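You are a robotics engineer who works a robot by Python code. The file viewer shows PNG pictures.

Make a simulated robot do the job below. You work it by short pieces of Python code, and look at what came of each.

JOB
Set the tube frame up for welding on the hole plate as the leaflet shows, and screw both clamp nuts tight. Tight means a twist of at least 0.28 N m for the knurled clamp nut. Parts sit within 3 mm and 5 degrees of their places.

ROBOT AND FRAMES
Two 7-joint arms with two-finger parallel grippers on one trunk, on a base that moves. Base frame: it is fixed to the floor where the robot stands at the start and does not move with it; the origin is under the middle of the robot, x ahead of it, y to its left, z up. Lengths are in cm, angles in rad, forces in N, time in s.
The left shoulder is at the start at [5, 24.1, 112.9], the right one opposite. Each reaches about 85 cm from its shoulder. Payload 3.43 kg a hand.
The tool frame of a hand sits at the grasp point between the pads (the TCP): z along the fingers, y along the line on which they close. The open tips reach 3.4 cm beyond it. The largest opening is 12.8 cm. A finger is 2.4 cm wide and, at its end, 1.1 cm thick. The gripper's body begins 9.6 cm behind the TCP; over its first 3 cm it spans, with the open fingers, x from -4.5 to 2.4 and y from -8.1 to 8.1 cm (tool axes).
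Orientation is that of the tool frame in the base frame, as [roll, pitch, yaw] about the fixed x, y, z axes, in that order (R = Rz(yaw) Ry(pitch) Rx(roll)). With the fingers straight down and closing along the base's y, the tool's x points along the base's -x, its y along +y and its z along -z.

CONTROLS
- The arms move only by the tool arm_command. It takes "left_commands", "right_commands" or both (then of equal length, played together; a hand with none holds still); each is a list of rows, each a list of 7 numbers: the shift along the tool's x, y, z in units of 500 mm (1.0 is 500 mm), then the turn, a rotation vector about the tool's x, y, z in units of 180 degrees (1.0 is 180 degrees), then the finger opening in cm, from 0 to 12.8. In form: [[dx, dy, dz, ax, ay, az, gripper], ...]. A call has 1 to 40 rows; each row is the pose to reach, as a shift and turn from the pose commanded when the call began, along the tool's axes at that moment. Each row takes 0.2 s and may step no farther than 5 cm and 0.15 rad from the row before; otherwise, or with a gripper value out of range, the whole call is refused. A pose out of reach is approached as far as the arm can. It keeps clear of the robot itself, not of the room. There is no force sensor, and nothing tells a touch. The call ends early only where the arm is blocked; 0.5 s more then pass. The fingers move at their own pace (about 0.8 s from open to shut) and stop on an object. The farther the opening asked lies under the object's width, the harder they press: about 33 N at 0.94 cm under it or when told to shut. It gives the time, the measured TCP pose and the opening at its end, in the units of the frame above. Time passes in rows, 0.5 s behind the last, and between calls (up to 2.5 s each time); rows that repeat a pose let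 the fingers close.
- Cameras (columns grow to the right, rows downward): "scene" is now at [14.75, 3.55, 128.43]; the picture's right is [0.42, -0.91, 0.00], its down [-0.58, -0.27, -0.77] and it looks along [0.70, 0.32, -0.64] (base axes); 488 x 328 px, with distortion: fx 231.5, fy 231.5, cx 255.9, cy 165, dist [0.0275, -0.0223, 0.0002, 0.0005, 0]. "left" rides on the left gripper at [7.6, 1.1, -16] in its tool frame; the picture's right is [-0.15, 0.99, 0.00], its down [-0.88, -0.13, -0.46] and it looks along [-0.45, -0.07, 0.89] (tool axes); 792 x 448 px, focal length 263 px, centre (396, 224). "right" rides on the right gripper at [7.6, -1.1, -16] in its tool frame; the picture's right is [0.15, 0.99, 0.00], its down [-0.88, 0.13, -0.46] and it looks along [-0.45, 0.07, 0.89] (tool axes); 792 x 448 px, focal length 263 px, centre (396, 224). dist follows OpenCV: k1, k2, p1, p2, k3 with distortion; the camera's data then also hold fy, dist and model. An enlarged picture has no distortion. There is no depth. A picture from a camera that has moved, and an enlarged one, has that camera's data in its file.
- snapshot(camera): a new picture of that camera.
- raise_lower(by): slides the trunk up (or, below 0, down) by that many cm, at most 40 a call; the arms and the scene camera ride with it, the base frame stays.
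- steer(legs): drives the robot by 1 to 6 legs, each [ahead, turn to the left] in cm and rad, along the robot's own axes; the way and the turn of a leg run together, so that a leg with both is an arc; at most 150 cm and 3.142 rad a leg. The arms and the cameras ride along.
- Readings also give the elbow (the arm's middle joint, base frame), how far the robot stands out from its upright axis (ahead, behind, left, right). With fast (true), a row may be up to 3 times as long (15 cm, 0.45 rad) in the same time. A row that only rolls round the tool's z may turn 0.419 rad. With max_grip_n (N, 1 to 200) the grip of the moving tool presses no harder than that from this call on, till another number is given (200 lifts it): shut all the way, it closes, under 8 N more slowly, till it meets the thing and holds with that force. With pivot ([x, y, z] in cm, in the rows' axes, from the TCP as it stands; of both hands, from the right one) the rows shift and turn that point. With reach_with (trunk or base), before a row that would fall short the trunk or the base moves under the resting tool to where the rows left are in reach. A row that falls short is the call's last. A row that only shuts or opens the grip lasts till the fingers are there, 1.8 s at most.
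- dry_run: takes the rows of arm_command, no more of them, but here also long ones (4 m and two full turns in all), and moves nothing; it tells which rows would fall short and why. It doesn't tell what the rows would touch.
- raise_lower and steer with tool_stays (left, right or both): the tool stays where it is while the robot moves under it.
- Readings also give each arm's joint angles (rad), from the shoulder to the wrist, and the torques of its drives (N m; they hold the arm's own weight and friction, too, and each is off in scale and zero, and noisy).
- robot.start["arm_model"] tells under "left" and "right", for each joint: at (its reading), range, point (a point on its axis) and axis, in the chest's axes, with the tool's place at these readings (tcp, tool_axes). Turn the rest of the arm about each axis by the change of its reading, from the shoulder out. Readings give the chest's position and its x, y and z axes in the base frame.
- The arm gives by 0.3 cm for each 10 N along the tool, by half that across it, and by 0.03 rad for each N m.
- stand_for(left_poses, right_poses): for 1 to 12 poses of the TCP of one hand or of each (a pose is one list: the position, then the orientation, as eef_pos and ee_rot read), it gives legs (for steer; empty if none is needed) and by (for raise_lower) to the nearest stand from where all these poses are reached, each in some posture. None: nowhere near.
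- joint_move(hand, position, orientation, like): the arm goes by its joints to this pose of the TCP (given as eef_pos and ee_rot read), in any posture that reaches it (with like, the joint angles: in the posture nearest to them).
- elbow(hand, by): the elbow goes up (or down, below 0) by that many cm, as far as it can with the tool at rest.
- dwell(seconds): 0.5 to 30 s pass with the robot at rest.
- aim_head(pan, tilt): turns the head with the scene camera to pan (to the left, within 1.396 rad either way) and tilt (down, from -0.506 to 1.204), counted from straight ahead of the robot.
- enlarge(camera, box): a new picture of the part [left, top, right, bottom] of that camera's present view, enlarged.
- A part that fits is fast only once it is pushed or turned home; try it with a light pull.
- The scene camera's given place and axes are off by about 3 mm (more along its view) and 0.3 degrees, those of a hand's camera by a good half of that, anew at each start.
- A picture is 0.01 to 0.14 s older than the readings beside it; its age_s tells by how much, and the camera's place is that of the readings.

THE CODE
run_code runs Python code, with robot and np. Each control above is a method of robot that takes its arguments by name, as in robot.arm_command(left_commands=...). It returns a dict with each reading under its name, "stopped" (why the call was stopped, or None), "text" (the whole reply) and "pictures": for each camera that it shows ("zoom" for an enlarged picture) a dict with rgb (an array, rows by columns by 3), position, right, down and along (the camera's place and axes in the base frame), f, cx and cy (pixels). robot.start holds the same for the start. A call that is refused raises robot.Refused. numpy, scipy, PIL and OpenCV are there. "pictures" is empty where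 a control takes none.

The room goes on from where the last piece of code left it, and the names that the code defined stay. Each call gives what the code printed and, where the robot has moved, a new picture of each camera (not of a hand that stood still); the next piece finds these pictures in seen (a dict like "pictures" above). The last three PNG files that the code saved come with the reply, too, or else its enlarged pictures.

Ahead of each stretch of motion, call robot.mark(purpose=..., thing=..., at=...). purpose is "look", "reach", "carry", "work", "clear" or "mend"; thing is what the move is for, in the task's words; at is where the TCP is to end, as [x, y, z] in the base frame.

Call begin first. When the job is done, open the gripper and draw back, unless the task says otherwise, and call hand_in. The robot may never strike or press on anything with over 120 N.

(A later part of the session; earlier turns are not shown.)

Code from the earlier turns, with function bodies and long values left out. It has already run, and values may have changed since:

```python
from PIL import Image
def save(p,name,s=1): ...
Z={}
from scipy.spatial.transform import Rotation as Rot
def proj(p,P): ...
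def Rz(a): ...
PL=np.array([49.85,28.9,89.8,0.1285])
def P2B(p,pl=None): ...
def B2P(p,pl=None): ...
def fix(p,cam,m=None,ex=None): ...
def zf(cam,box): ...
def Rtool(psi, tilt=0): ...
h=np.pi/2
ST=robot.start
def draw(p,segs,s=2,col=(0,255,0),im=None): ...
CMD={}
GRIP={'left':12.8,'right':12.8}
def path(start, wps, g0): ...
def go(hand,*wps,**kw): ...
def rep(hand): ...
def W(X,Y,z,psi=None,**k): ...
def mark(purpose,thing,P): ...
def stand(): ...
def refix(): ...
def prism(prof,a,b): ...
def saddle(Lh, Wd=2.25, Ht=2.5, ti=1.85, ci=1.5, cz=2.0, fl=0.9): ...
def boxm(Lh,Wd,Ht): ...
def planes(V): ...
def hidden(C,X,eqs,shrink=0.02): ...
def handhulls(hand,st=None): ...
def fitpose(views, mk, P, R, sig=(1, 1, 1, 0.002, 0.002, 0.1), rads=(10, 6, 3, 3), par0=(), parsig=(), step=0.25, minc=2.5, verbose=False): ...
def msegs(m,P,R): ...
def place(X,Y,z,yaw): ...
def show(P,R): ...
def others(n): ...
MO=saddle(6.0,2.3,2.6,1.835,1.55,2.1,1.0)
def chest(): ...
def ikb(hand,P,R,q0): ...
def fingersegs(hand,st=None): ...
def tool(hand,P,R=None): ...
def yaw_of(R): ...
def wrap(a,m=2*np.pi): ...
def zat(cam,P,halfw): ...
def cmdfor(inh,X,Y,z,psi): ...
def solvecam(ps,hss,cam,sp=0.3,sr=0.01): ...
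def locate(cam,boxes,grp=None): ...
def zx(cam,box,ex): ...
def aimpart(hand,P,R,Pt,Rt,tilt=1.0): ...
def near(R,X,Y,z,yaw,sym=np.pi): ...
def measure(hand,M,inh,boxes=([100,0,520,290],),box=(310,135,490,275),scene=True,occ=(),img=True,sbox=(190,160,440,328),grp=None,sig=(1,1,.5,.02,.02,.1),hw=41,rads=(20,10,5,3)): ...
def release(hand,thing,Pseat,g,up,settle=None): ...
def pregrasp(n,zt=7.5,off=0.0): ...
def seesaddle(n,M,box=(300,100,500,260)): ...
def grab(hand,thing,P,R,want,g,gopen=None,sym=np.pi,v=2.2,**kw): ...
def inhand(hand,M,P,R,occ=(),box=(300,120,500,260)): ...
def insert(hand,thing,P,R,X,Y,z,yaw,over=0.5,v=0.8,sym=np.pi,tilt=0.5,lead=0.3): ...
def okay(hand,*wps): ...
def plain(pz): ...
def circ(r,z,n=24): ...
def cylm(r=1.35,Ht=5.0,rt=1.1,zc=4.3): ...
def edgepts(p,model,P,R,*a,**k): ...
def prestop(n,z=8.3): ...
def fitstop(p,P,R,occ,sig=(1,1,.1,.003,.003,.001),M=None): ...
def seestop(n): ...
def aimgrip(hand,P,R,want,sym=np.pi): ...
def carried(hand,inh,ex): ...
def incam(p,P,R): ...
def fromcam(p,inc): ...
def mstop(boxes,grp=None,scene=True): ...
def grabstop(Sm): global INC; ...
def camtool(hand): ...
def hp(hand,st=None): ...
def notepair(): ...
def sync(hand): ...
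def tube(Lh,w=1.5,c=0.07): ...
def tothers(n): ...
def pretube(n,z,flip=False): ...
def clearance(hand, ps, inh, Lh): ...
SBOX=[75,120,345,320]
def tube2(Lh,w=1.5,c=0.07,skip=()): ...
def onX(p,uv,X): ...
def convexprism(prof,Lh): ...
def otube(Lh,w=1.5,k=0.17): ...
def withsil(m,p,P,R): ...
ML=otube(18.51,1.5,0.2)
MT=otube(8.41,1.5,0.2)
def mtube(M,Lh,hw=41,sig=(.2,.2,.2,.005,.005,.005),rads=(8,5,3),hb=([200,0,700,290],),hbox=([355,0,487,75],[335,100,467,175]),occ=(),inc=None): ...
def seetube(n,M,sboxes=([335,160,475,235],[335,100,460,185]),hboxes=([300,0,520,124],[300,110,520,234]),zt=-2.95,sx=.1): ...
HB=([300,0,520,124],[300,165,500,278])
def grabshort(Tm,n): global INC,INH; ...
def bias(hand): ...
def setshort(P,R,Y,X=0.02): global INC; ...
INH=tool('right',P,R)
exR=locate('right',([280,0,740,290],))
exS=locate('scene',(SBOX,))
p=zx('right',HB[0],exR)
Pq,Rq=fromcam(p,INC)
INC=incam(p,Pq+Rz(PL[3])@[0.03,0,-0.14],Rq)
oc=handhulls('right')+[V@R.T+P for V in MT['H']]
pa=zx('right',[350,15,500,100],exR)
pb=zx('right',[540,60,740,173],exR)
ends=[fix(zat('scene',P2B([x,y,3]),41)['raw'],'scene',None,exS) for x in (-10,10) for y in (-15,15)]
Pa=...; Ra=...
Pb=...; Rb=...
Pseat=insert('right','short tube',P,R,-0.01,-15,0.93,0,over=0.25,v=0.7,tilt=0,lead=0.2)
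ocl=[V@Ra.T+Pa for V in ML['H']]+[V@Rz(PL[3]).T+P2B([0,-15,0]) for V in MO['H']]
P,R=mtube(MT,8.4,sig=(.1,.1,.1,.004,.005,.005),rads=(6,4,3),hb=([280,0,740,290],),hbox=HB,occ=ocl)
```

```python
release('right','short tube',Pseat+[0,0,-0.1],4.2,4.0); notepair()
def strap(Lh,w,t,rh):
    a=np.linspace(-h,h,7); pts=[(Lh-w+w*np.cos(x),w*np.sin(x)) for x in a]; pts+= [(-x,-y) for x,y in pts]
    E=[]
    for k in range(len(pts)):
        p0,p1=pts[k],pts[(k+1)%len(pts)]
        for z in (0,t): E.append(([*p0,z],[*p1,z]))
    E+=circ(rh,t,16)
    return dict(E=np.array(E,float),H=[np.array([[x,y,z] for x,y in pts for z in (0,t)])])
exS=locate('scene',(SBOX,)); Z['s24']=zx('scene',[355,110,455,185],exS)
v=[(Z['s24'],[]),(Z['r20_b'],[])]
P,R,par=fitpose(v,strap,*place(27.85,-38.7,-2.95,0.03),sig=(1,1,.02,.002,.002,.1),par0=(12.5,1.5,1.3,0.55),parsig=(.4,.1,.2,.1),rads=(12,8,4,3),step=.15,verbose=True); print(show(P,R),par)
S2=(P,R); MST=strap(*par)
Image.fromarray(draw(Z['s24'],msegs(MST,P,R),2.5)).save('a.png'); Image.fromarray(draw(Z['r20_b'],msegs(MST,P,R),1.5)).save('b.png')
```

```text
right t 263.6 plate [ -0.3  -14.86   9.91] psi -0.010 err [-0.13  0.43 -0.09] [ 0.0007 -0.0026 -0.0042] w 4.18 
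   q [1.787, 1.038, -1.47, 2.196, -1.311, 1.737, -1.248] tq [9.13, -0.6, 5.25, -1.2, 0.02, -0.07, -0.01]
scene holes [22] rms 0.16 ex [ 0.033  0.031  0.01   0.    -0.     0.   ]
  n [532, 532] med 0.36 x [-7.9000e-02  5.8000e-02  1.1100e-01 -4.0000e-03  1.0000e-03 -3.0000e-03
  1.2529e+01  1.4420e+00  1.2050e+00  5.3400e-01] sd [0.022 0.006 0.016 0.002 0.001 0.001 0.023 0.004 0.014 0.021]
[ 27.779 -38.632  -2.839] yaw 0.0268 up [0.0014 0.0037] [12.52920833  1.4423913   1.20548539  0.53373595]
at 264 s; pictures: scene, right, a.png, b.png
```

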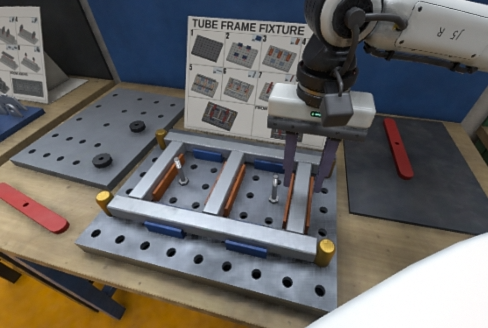

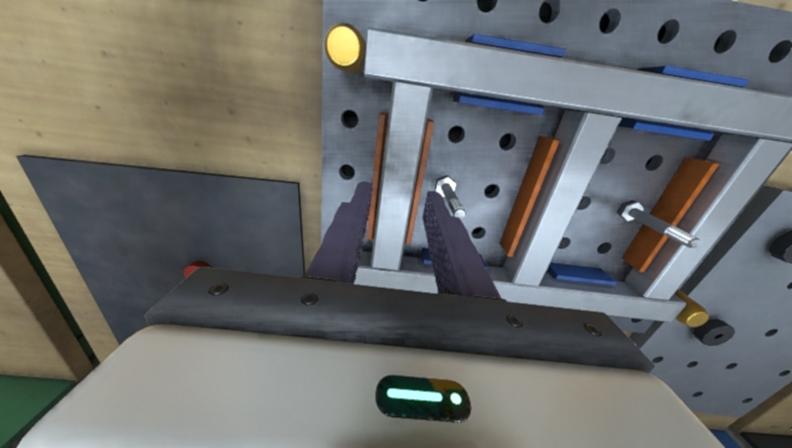

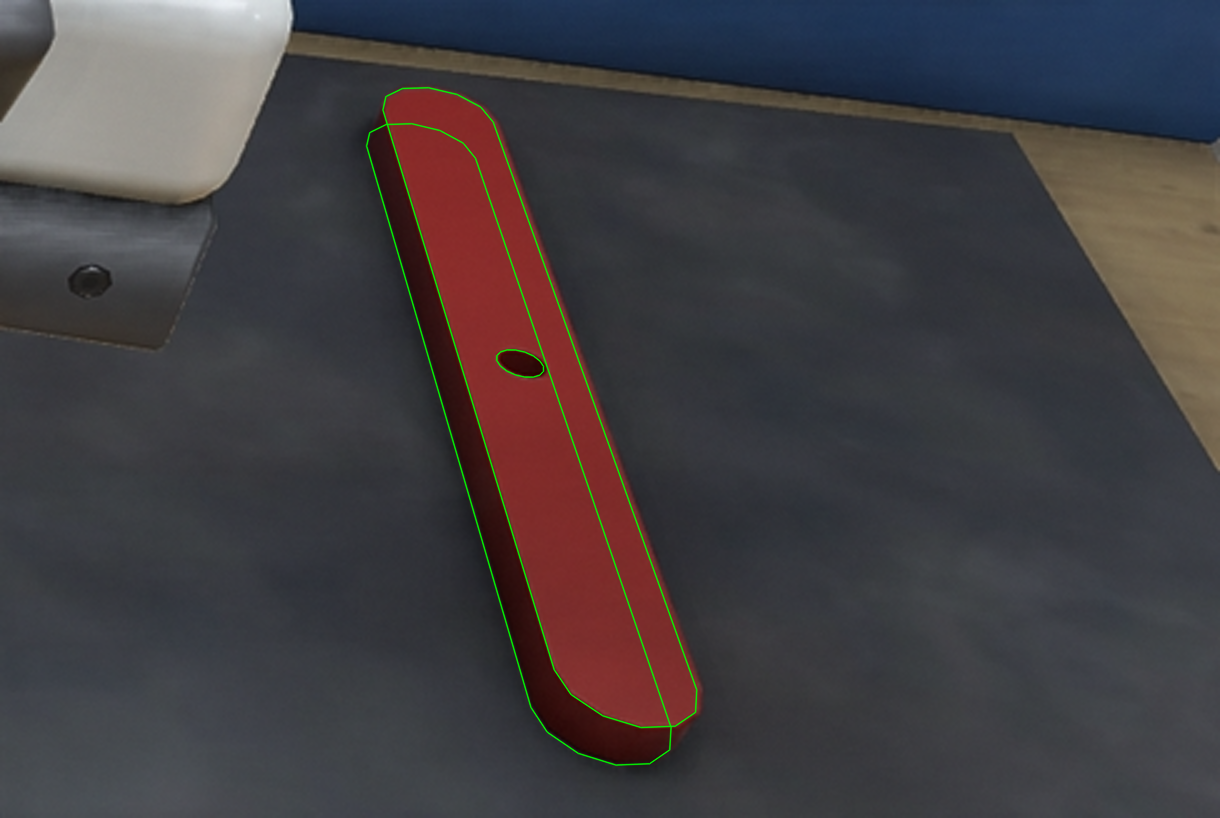

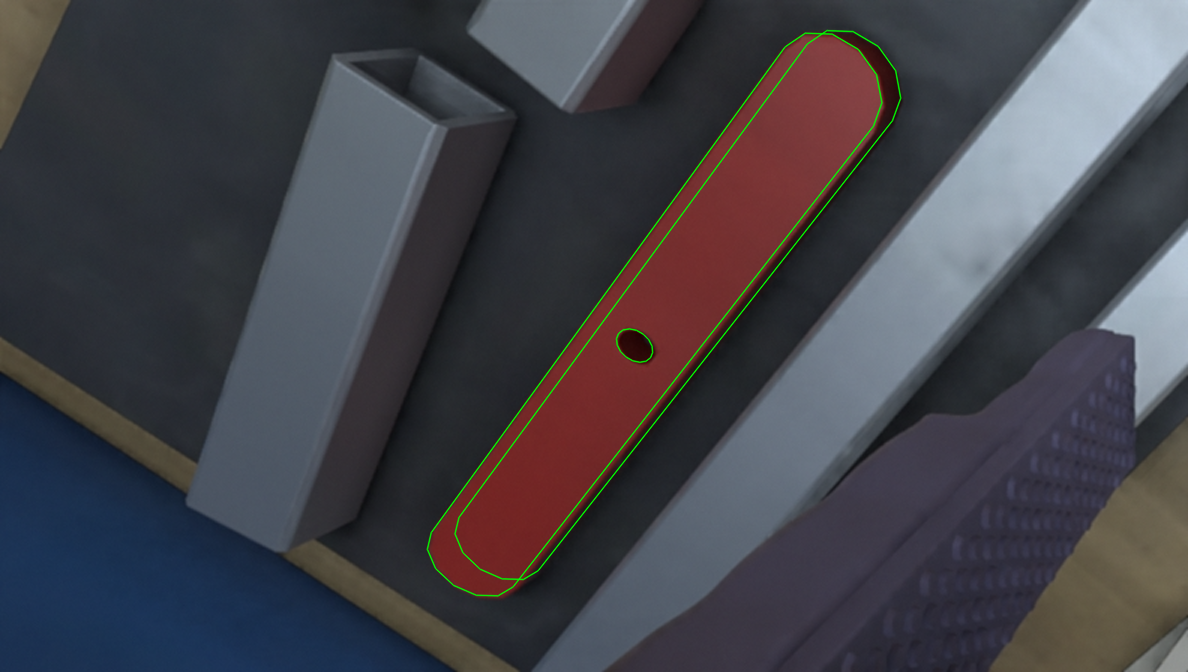

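```python
MST=strap(12.5,1.5,1.22,0.545)
Rg=Rtool(yaw_of(S2[1])); Pg=np.r_[S2[0][:2],PL[2]+3.8]-Rz(PL[3])@[0,0.33,0]; P0=CMD['right'][0]
wp=[dict(P=P0+Rz(PL[3])@[3,-2.5,1.2],r=2),dict(P=P2B([17,-31,9]),r=8),dict(P=Pg+[0,0,1.5],R=Rg,r=2,g=4.4),dict(P=Pg,v=2)]
mark('reach','clamp strap',Pg)
okay('right',*wp); go('right',*wp); notepair()
ph=[zf('right',b) for b in ([310,0,530,124],[320,150,480,240])]
P,R=fitpose([(p,handhulls('right')) for p in ph],MST,*S2,sig=(1,1,.05,.002,.002,.1),rads=(24,12,5,3),step=.1,verbose=True); print(show(P,R),tool('right',P).round(2)); Sm=(P,R)
Image.fromarray(np.hstack([draw(p,msegs(MST,P,R)+fingersegs('right'),1) for p in ph])).save('a.png')
```

```text
right t 266.5 plate [ 27.88 -38.79   3.87] psi 0.028 err [0.1  0.17 0.07] [-0.0019 -0.0005  0.0011] w 4.38 
   q [1.674, 1.417, -1.585, 1.316, -1.58, 1.66, -2.574] tq [7.65, -0.55, 6.48, 0.59, -0.01, -0.09, 0.06]
  n [210, 287] med 0.1 x [ 0.046 -0.058  0.062 -0.002 -0.002  0.002] sd [0.004 0.002 0.013 0.002 0.002 0.   ]
[ 27.817 -38.696  -2.777] yaw 0.0286 up [-0.0003  0.0056] [0.06 0.11 6.65]
at 267 s; pictures: scene, right, a.png
```

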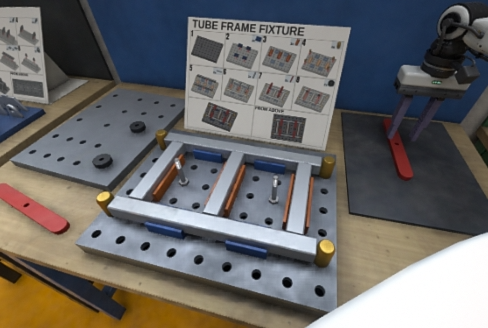

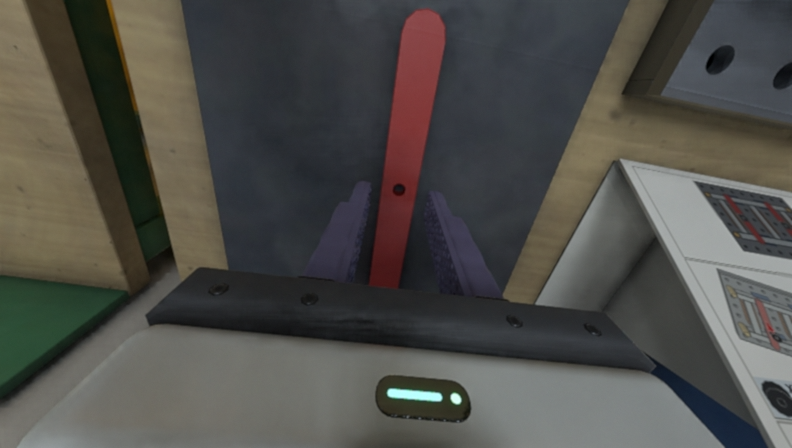

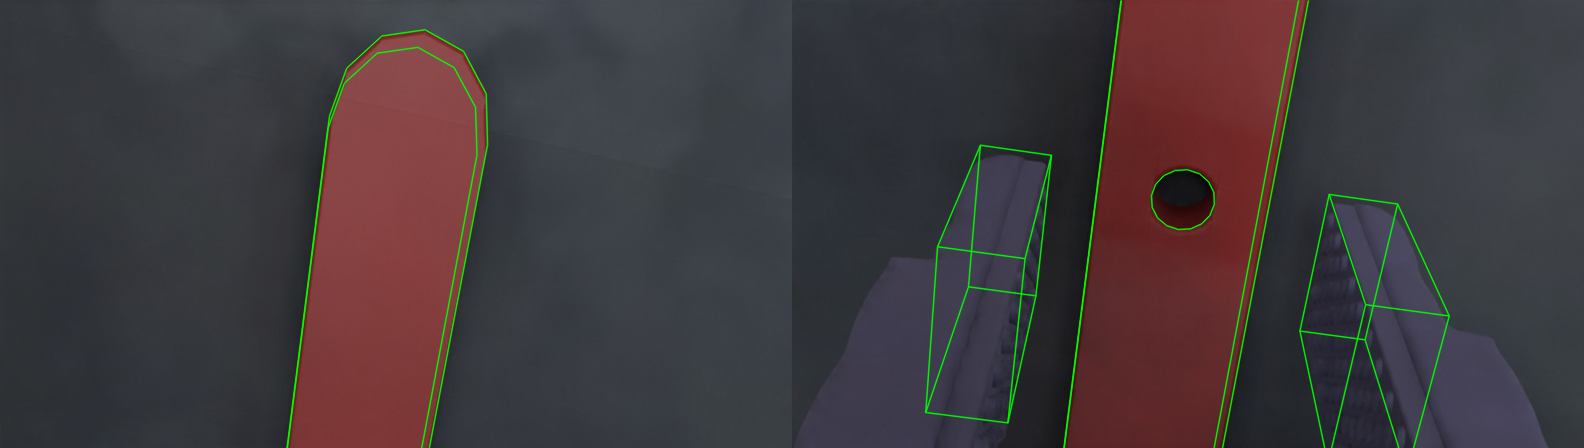

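```python
SH=([310,0,530,124],[335,165,467,240])
def grabstrap(hand,Sm,hb,fy=0.05):
    global INC,INH
    grab(hand,'clamp strap',*Sm,(-0.05,fy,3.5),1.6,v=1.5); notepair()
    assert 2.7<ST[hand+'_gripper_width']<3.1
    ph=[zf(hand,b) for b in hb]; Pt,Rt=hp(hand); t=tool(hand,Sm[0]); t[1]=fy
    P,R=fitpose([(p,handhulls(hand)) for p in ph],MST,Pt+Rt@t,Sm[1],sig=(.3,.3,.1,.002,.002,.02),rads=(24,12,5,3),step=.1,verbose=True)
    INH=tool(hand,P,R); INC=incam(ph[0],P,R); print(show(P,R),INH[0].round(2))
    Image.fromarray(np.hstack([draw(p,msegs(MST,P,R)+fingersegs(hand),1) for p in ph])).save('b.png')
grabstrap('right',Sm,SH)
Ph,Rh=cmdfor(INH,0,-10,8.0,0); Ph=Ph-Rz(PL[3])@[-0.05,0.3,0]; P0=CMD['right'][0]
wp=[dict(P=P0+[0,0,2.0],v=1.5),dict(P=P0+Rz(PL[3])@[-9,2,11.5],R=Rh,r=4),dict(P=Ph+Rz(PL[3])@[0.3,-1,1.3],r=1.5),dict(P=Ph,v=1.2)]
ps=path(CMD['right'],wp,GRIP['right']); cl=clearance('right',ps,INH,12.5); print(len(ps),cl); assert cl.min()>0.6
okay('right',*wp)
mark('carry','clamp strap',Ph)
go('right',*wp); notepair()
def mstrap(hand,hb,boxes,sig=(.2,.2,.15,.004,.004,.005),rads=(10,5,3),sbox=None,grp=None):
    exS=locate('scene',(sbox or SBOX,)); ex=locate(hand,boxes,grp); oc=handhulls(hand)
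    ph=[zx(hand,list(b),ex) for b in hb]; P,R=fromcam(ph[0],INC); print(' carried',show(P,R))
    ps=[fix(zat('scene',P+R@np.array([x,0,0.6]),41)['raw'],'scene',None,exS) for x in (0,-9)]
    P,R=fitpose([(p,oc) for p in ph+ps],MST,P,R,sig=sig,rads=rads,step=.1,verbose=True); print(' fit',show(P,R))
    dr=lambda p,s:draw(p,msegs(MST,P,R),s)
    Image.fromarray(np.vstack([np.hstack([dr(p,1.6)[:520,:780] for p in ps]),np.hstack([dr(p,1)[:,6:786] for p in ph])])).save('a.png')
    return P,R
P,R=mstrap('right',SH,([230,0,740,290],))
```

```text
right t 268.2 plate [ 27.58 -38.68   0.52] psi 0.026 err [-0.09  0.23 -0.13] [-0.0002 -0.0025 -0.0014] w 2.99 
   q [1.604, 1.431, -1.607, 1.34, -1.569, 1.567, -2.562] tq [7.88, -0.91, 6.07, 0.54, 0.2, -0.04, 0.02]
  n [181, 80] med 0.15 x [-0.01  -0.004 -0.135 -0.001 -0.001 -0.001] sd [0.005 0.003 0.013 0.002 0.002 0.   ]
[ 27.805 -38.634  -2.912] yaw 0.0277 up [-0.0012  0.0071] [-0.22  0.05  3.43]
16 [0.9 4.2 5.3]
right t 271.8 plate [-0.32 -9.81 11.57] psi -0.005 err [-0.15  0.54  0.14] [ 0.0024  0.0023 -0.0047] w 2.99 
   q [1.808, 0.859, -1.471, 2.044, -1.302, 1.744, -1.225] tq [13.19, 0.04, 7.91, -1.76, 0.1, -0.11, -0.03]
scene holes [20] rms 0.05 ex [ 0.005  0.007  0.011 -0.     0.     0.   ]
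right holes [14] rms 0.04 ex [-0.028 -0.008 -0.002 -0.001 -0.001 -0.002]
 carried [-0.095 -9.802  8.137] yaw -0.0013 up [0.0028 0.006 ]
  n [168, 83, 216, 295] med 0.32 x [ 0.092 -0.02  -0.218 -0.004 -0.004 -0.002] sd [0.007 0.004 0.017 0.002 0.002 0.   ]
 fit [-6.000e-03 -9.834e+00  7.918e+00] yaw -0.0036 up [-0.0004  0.0108]
at 272 s; pictures: scene, right, b.png, a.png
```

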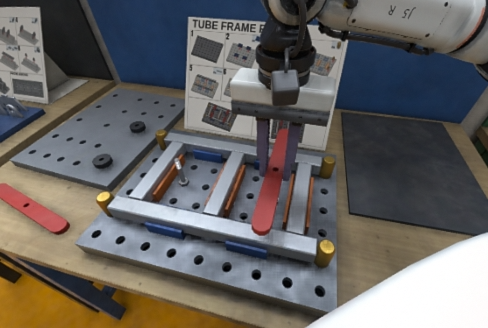

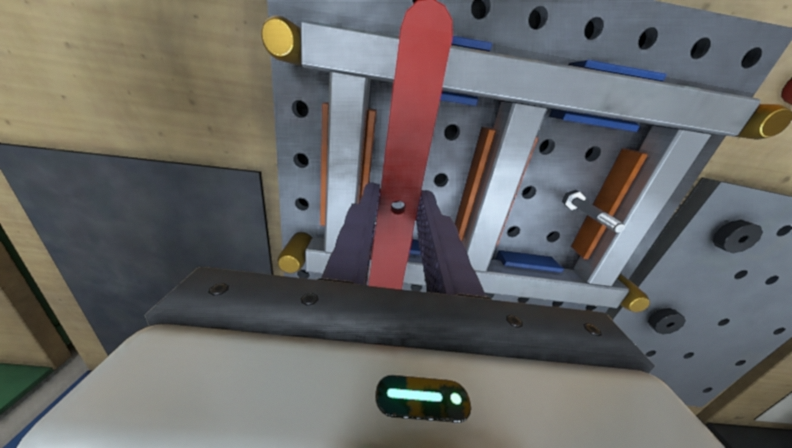

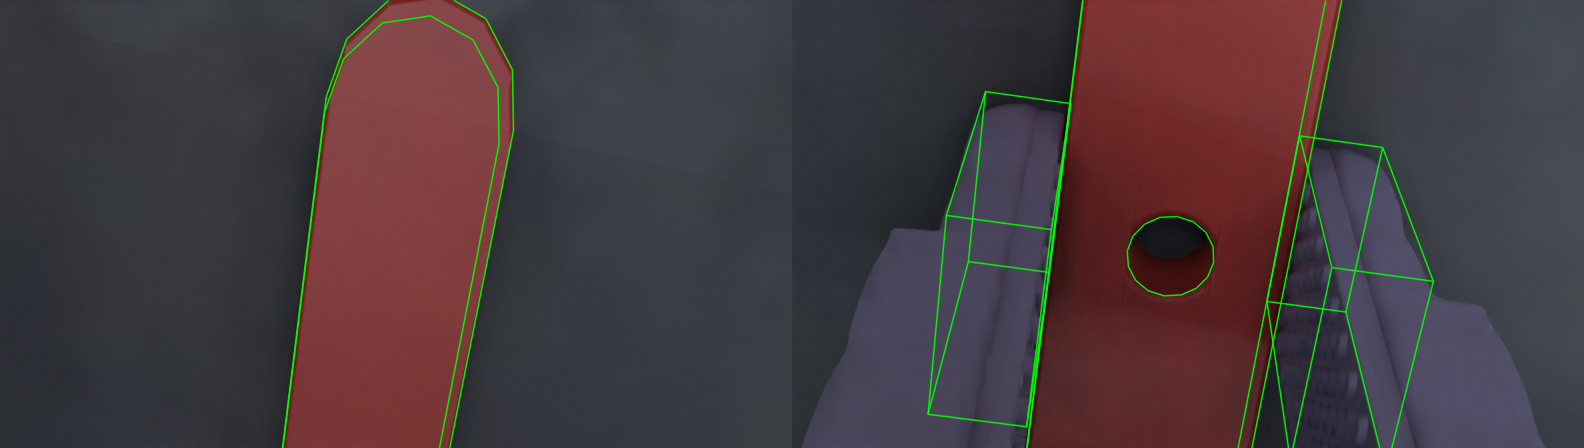

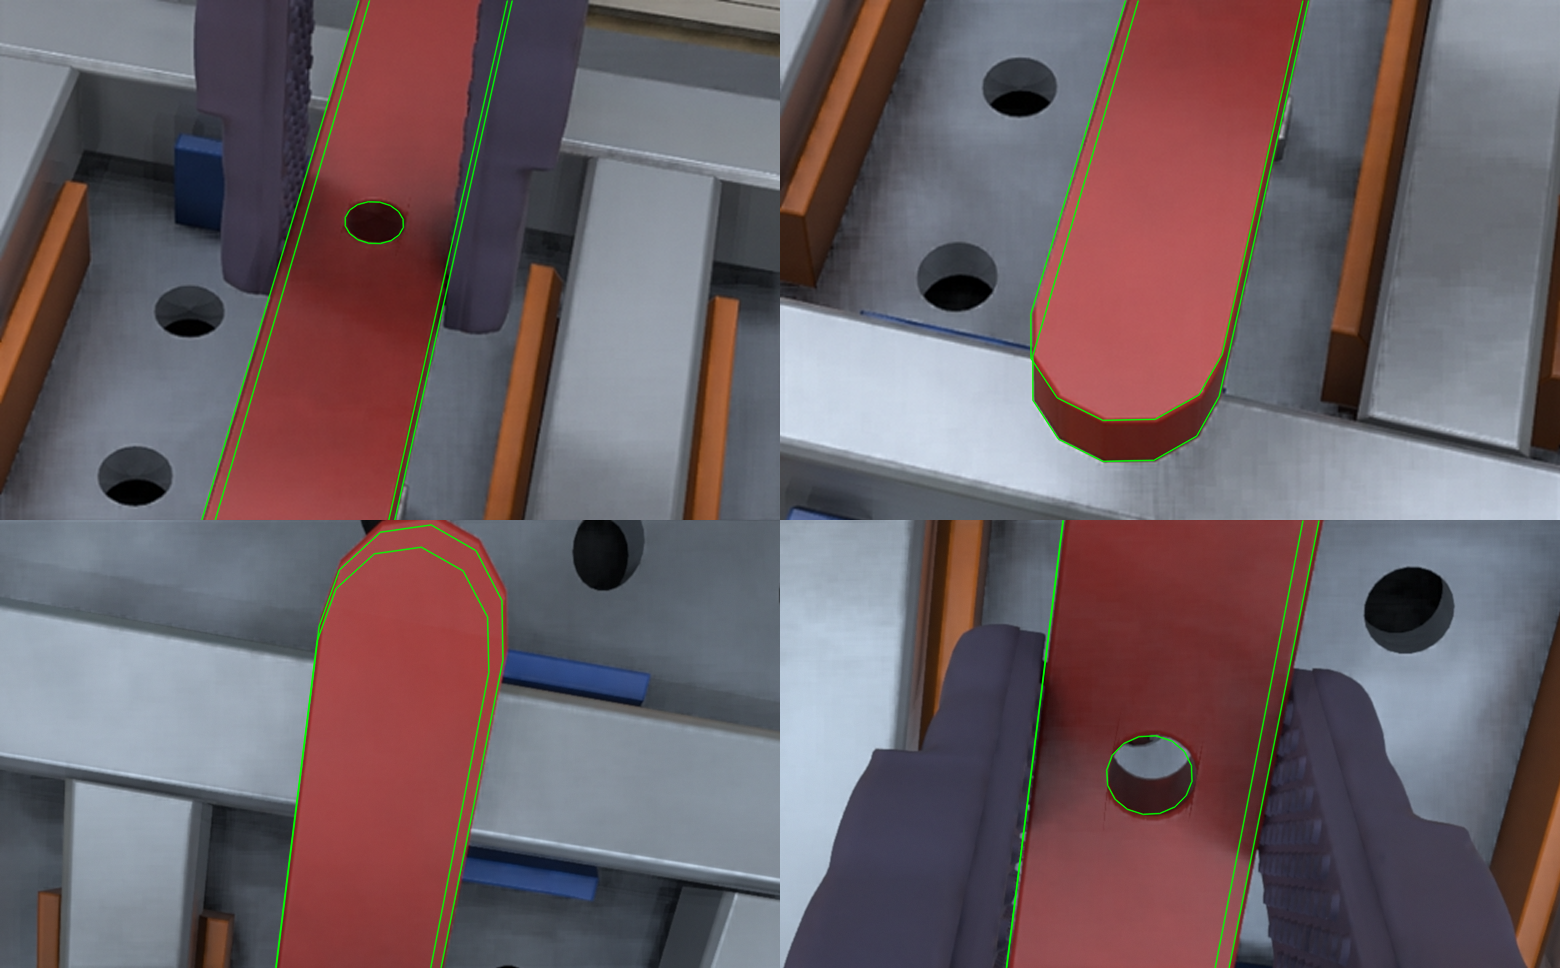

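```python
ex=locate('right',([230,0,740,290],)); INC=incam(zx('right',SH[0],ex),P,R)
Pn,Rn=aimpart('right',P,R,*near(R,0,-10,6.5,0),tilt=0); mark('work','clamp strap',Pn)
go('right',dict(P=np.r_[Pn[:2],CMD['right'][0][2]-0.35],R=Rn,v=.4),dict(P=Pn,v=0.4))
P,R=mstrap('right',SH,([230,0,740,290],),sig=(.1,.1,.1,.004,.004,.005),rads=(6,3))
```

```text
right holes [14] rms 0.04 ex [-0.029 -0.009 -0.002 -0.001 -0.001 -0.002]
right t 272.9 plate [ -0.17 -10.1   10.09] psi -0.004 err [-0.01  0.41  0.07] [ 0.0003 -0.0005 -0.0073] w 2.99 
   q [1.778, 0.876, -1.487, 2.066, -1.335, 1.719, -1.229] tq [12.53, -0.04, 7.73, -1.29, -0.02, -0.16, -0.03]
scene holes [20] rms 0.05 ex [ 0.016 -0.004  0.016 -0.     0.     0.   ]
right holes [13] rms 0.04 ex [-0.024  0.027  0.029  0.002  0.002 -0.   ]
 carried [  0.134 -10.063   6.407] yaw -0.0029 up [-0.0003  0.01  ]
  n [184, 81, 215, 291] med 0.38 x [-0.046 -0.012  0.075  0.001  0.001 -0.001] sd [0.005 0.004 0.015 0.002 0.002 0.   ]
 fit [  0.086 -10.069   6.483] yaw -0.0039 up [0.001  0.0092]
at 273 s; pictures: scene, right, a.png
```

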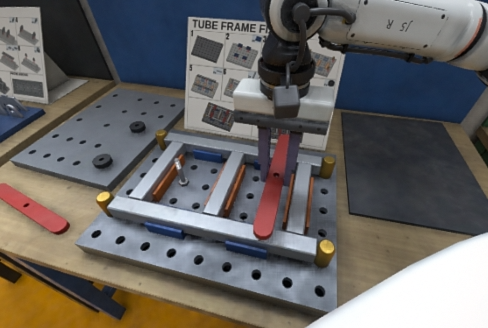

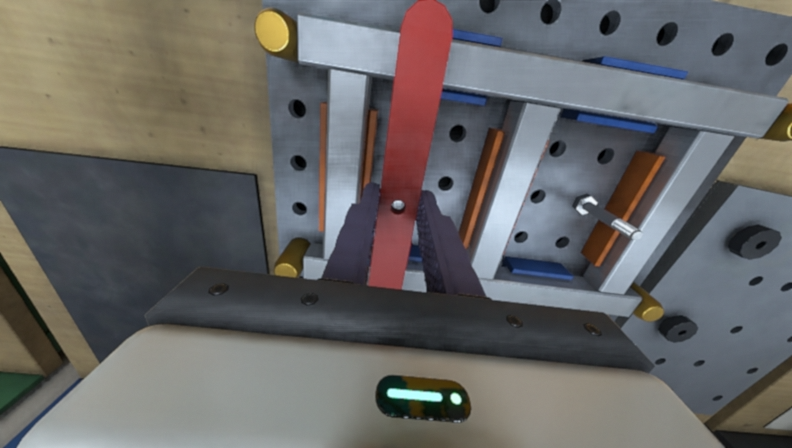

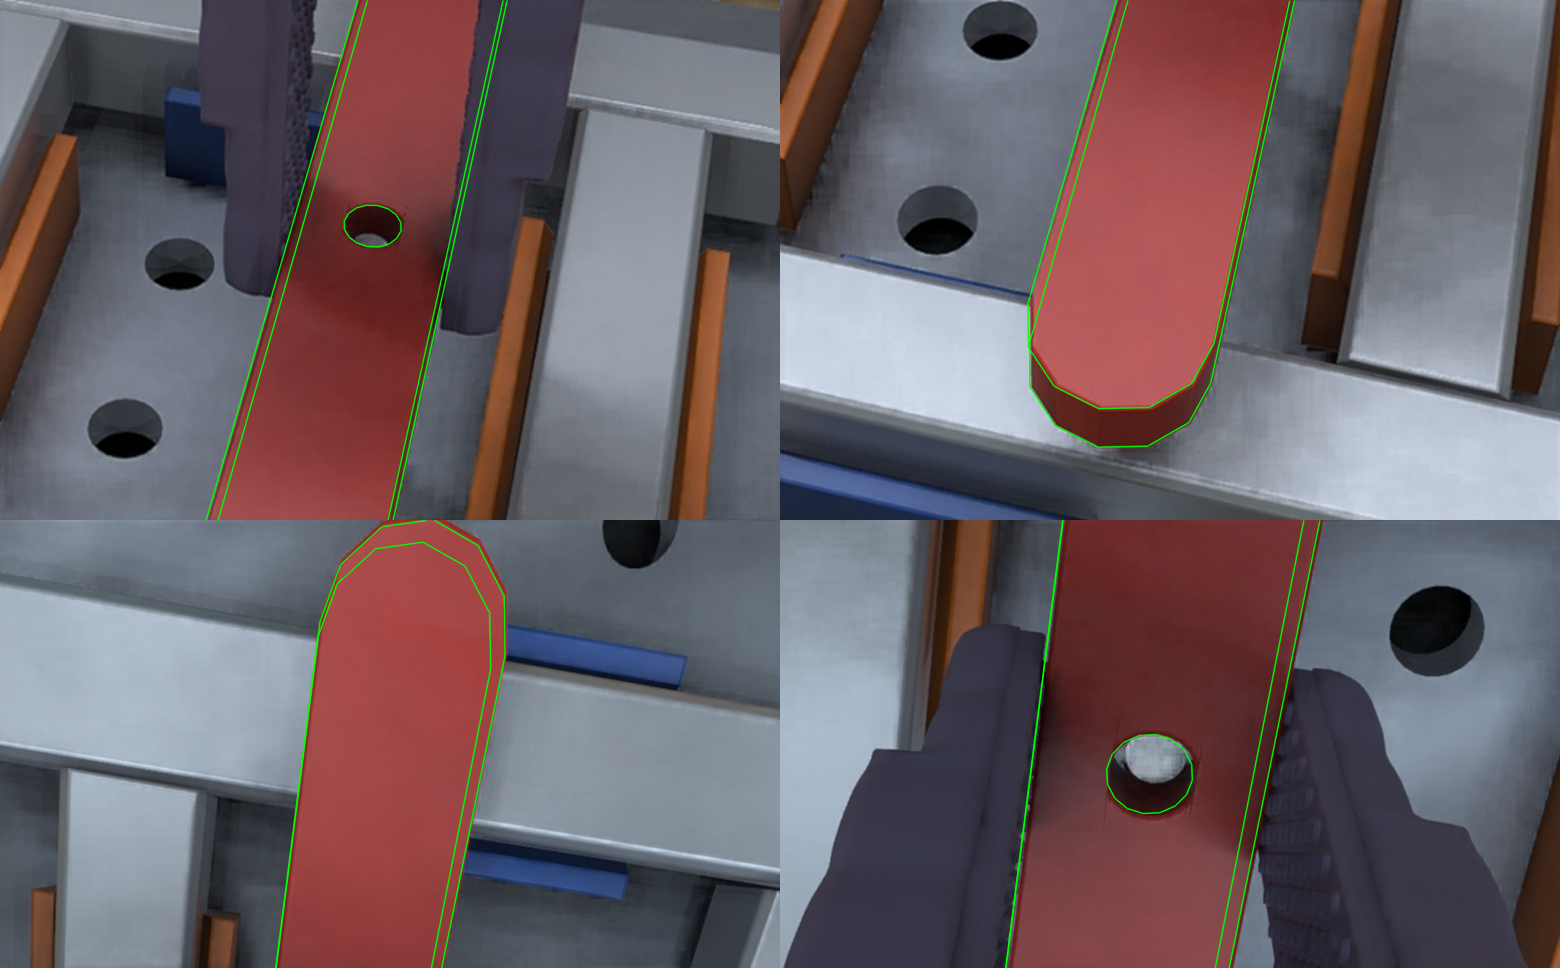

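```python
import inspect
Pseat=insert('right','clamp strap',P,R,0,-10,3.93,0,over=0.2,tilt=0,v=0.9)
P,R=mstrap('right',SH,([230,0,740,290],))
print(B2P(Pseat),B2P(hp('right')[0]))
```

```text
right t 274.0 plate [ -0.27 -10.08   8.48] psi 0.006 err [-0.02  0.36  1.22] [ 0.0095 -0.011  -0.0018] w 2.99 
   q [1.74, 0.885, -1.501, 2.091, -1.386, 1.686, -1.229] tq [3.58, -0.66, -0.27, -0.16, -0.38, -0.6, 0.04]
scene holes [20] rms 0.03 ex [ 0.007 -0.003  0.015 -0.     0.     0.   ]
right holes [12] rms 0.05 ex [ 0.012 -0.025  0.041  0.002  0.    -0.   ]
 carried [  0.033 -10.02    4.764] yaw 0.0053 up [-0.0107  0.0024]
  n [183, 77, 216, 293] med 0.38 x [-0.115 -0.013  0.055  0.002  0.008 -0.001] sd [0.004 0.004 0.017 0.002 0.002 0.   ]
 fit [ -0.082 -10.018   4.819] yaw 0.0048 up [-0.0027 -0.0008]
[ -0.24516838 -10.44651703   7.46076684] [ -0.2662244  -10.08169281   8.47723124]
at 274 s; pictures: scene, right, a.png
```

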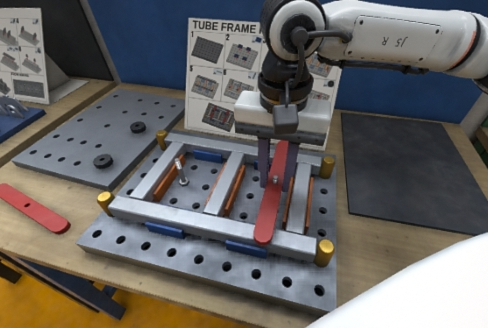

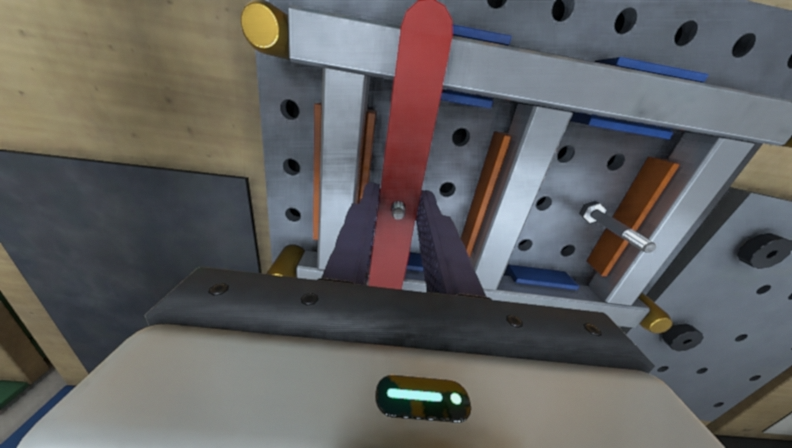

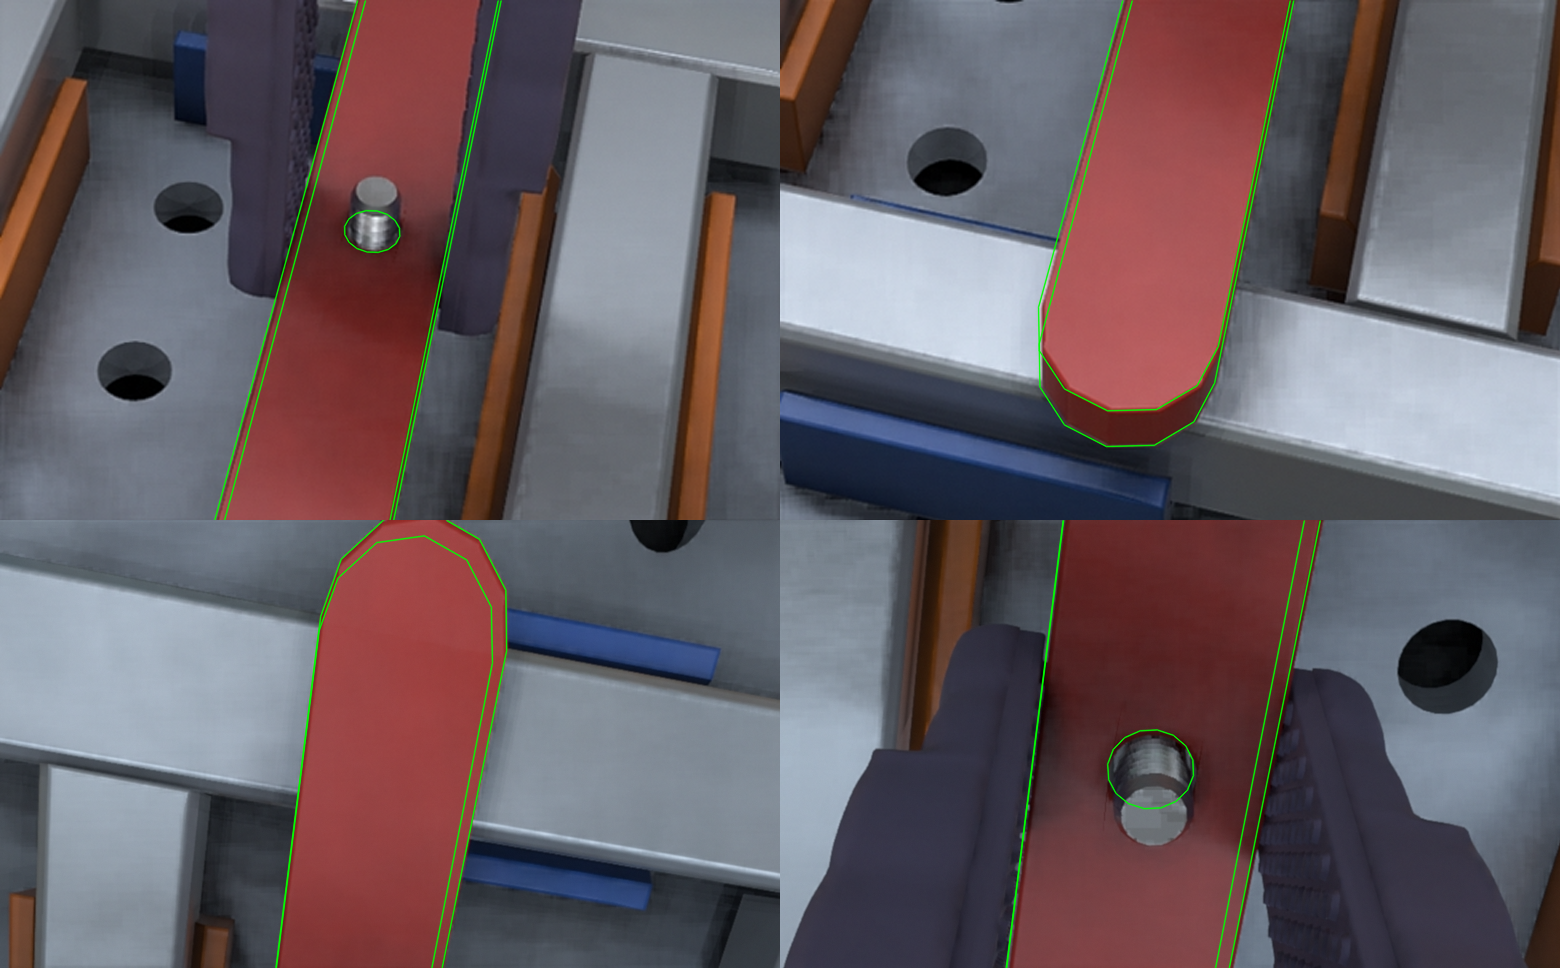

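```python
exS=locate('scene',(SBOX,)); exR=locate('right',([230,0,740,290],))
a=fix(zat('scene',P2B([0,10,4]),25)['raw'],'scene',None,exS)
b=fix(zat('scene',P2B([-11,-10,4]),28)['raw'],'scene',None,exS)
c=zx('right',[560,185,692,260],exR)
d=fix(zat('scene',P2B([10,-10,4]),28)['raw'],'scene',None,exS)
def seg(a,b): return np.array([P2B(a),P2B(b)])
for n,p in zip('abc',(a,b,c)): print(p['rgb'].shape)
Image.fromarray(a['rgb']).save('a.png'); Image.fromarray(b['rgb']).save('b.png'); Image.fromarray(c['rgb']).save('c.png')
for z in (0,1,2,3,3.93,4.8,5.15,6,7.1): print(z,proj(a,P2B([0,10,z])).round(0),proj(c,P2B([0,10,z])).round(0),proj(b,P2B([-11.5,-10,z])).round(0))
```

```text
scene holes [20] rms 0.03 ex [ 0.006 -0.004  0.015 -0.     0.     0.   ]
right holes [12] rms 0.05 ex [ 0.012 -0.025  0.042  0.002  0.    -0.   ]
(327, 488, 3)
(327, 488, 3)
(448, 792, 3)
0 [[266. 274.]] [[178. 149.]] [[216. 267.]]
1 [[257. 245.]] [[218. 175.]] [[217. 244.]]
2 [[247. 214.]] [[261. 202.]] [[218. 220.]]
3 [[236. 183.]] [[307. 230.]] [[219. 196.]]
3.93 [[226. 153.]] [[352. 259.]] [[219. 172.]]
4.8 [[217. 124.]] [[398. 288.]] [[220. 149.]]
5.15 [[213. 113.]] [[417. 300.]] [[220. 140.]]
6 [[203.  84.]] [[466. 331.]] [[221. 117.]]
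7.1 [[191.  45.]] [[535. 375.]] [[222.  85.]]
at 274 s; pictures: a.png, b.png, c.png
```

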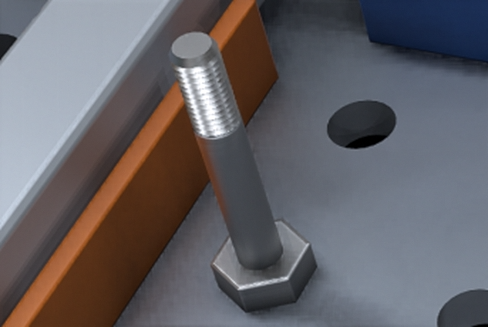

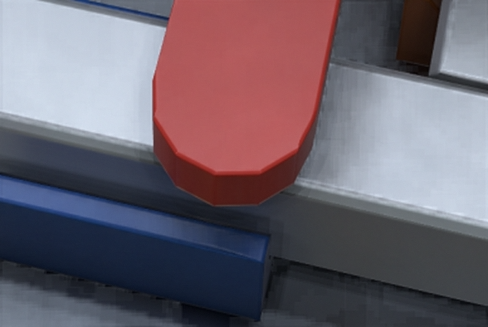

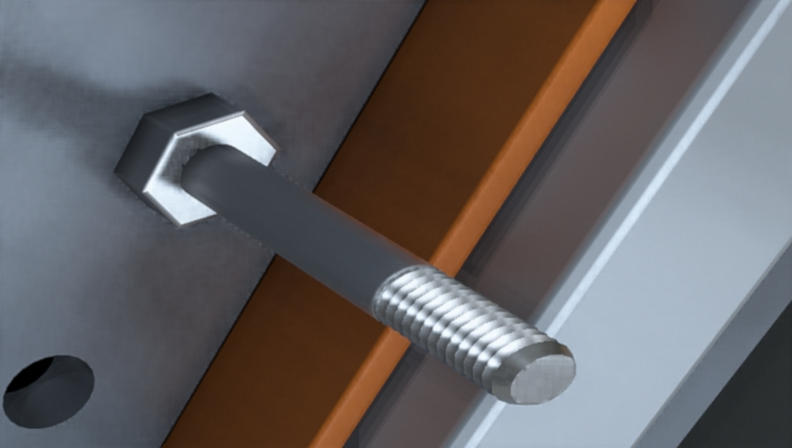

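```python
Pc,Rc=CMD['right']; mark('mend','clamp strap',Pc+[0,0,1.3])
go('right',dict(P=Pc+[0,0,1.3],v=1.0))
P,R=mstrap('right',SH,([230,0,740,290],))
exS=locate('scene',(SBOX,)); exR=locate('right',([230,0,740,290],))
c=zx('right',[335,165,467,240],exR); a=fix(zat('scene',P2B([0,-10,6]),41)['raw'],'scene',None,exS)
```

```text
right t 274.7 plate [ -0.31 -10.23   8.42] psi 0.007 err [-0.06  0.21 -0.15] [ 0.0007  0.0022 -0.0005] w 2.99 
   q [1.744, 0.883, -1.496, 2.087, -1.372, 1.695, -1.23] tq [12.69, -0.19, 7.91, -0.86, 0.41, 0.31, 0.02]
scene holes [20] rms 0.04 ex [ 0.012  0.008 -0.    -0.     0.     0.   ]
right holes [12] rms 0.05 ex [ 0.091  0.005  0.014 -0.002  0.001  0.001]
 carried [  0.021 -10.095   4.769] yaw 0.0057 up [-0.0014  0.0093]
  n [186, 78, 212, 293] med 0.36 x [-0.053 -0.009  0.042  0.005  0.002 -0.001] sd [0.004 0.004 0.018 0.002 0.002 0.   ]
 fit [ -0.032 -10.098   4.811] yaw 0.0046 up [-0.0001  0.0038]
scene holes [20] rms 0.04 ex [ 0.011  0.008 -0.    -0.     0.     0.   ]
right holes [12] rms 0.06 ex [ 0.091  0.006  0.015 -0.002  0.001  0.001]
at 275 s; pictures: scene, a.png
```

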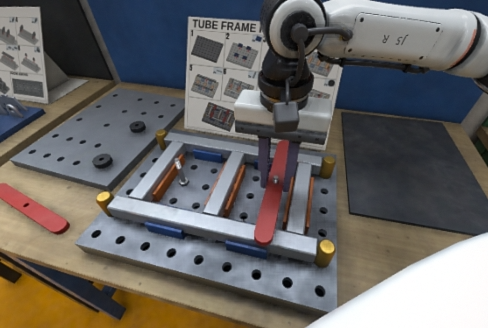

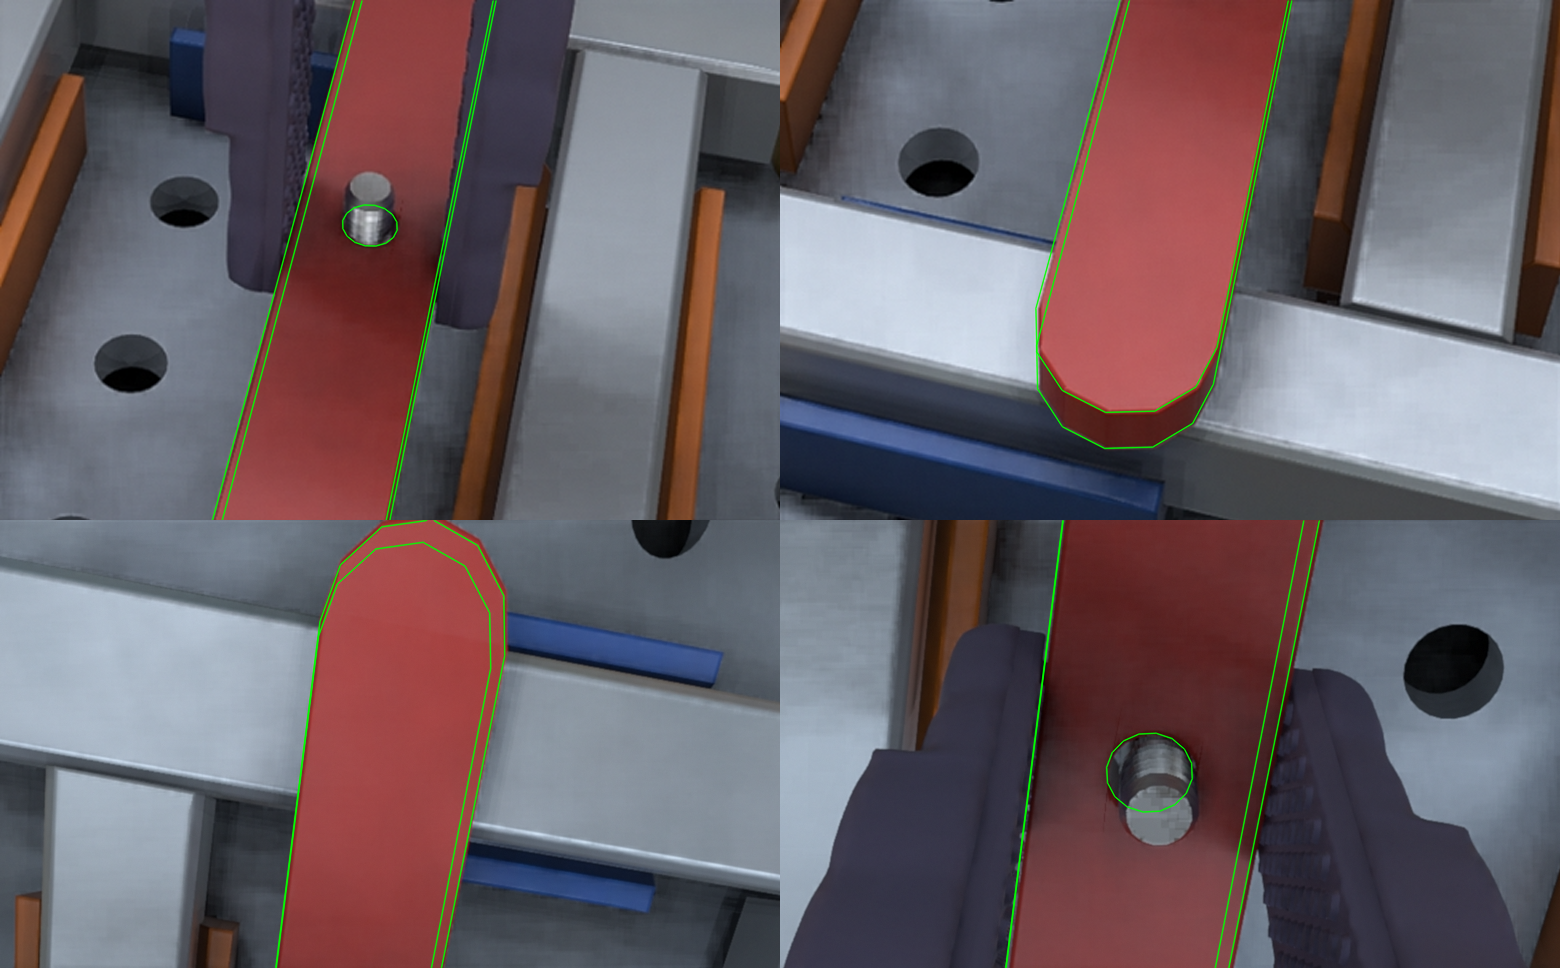

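```python
pl=robot.snapshot(camera='left')['pictures']['left']; print(B2P(pl['position']),proj(pl,[P2B([0,-10,5]),P2B([-12,-10,4]),P2B([0,10,5])]))
save(pl,'c.png')
sg=[(P2B(np.array([0,-10,0])+u),P2B(np.array([0,-10,0])+v)) for u,v in circ(.5,6.03)+circ(.4,7.1)]
im=draw(c,sg,4,(0,255,255))[600:1500,1000:2000]; im2=draw(a,sg,7,(0,255,255)); uv=(proj(a,P2B([0,-10,6.4]))[0]*7).astype(int)
raw=draw(c,[],4)[600:1500,1000:2000]
Image.fromarray(np.hstack([im,raw])).save('a.png')
print(list(Z.keys()))
save(zat('scene',P2B([30,0,12]),80),'b.png',2)
```

```text
[-34.61983899  30.97730714  32.73144049] [[515.15169297 398.18728469]
 [451.87625055 380.5158555 ]
 [581.9741222  321.22248318]]
['l_plate', 'r_plate', 'l_tray', 's_plate', 's_b', 'l_b', 'r_b', 's_o', 's_p', 'l_o', 's_t1', 's_t2', 'r_t', 's_s', 'r_s', 'r_base', 'l_base', 'r_base2', 's_f', 'l_f', 'r_f', 'l_tip0', 'l_tip1', 'r_tip0', 'r_tip1', 'r2_plate', 'r2_t', 'l2_t', 's2_t', 'l3_t', 'l3_b', 's3_b', 's3_o', 'r3_b', 'r3_o', 'l3_o', 'l4_o', 'l4_p', 's6', 'l6', 'l13', 'r17_t', 'l17_n', 'l19_s', 'l19_n', 'r20_a', 'r20_b', 'r20_c', 's21_a', 's21_b', 'r23_s', 's24']
at 275 s; pictures: c.png, a.png, b.png
```

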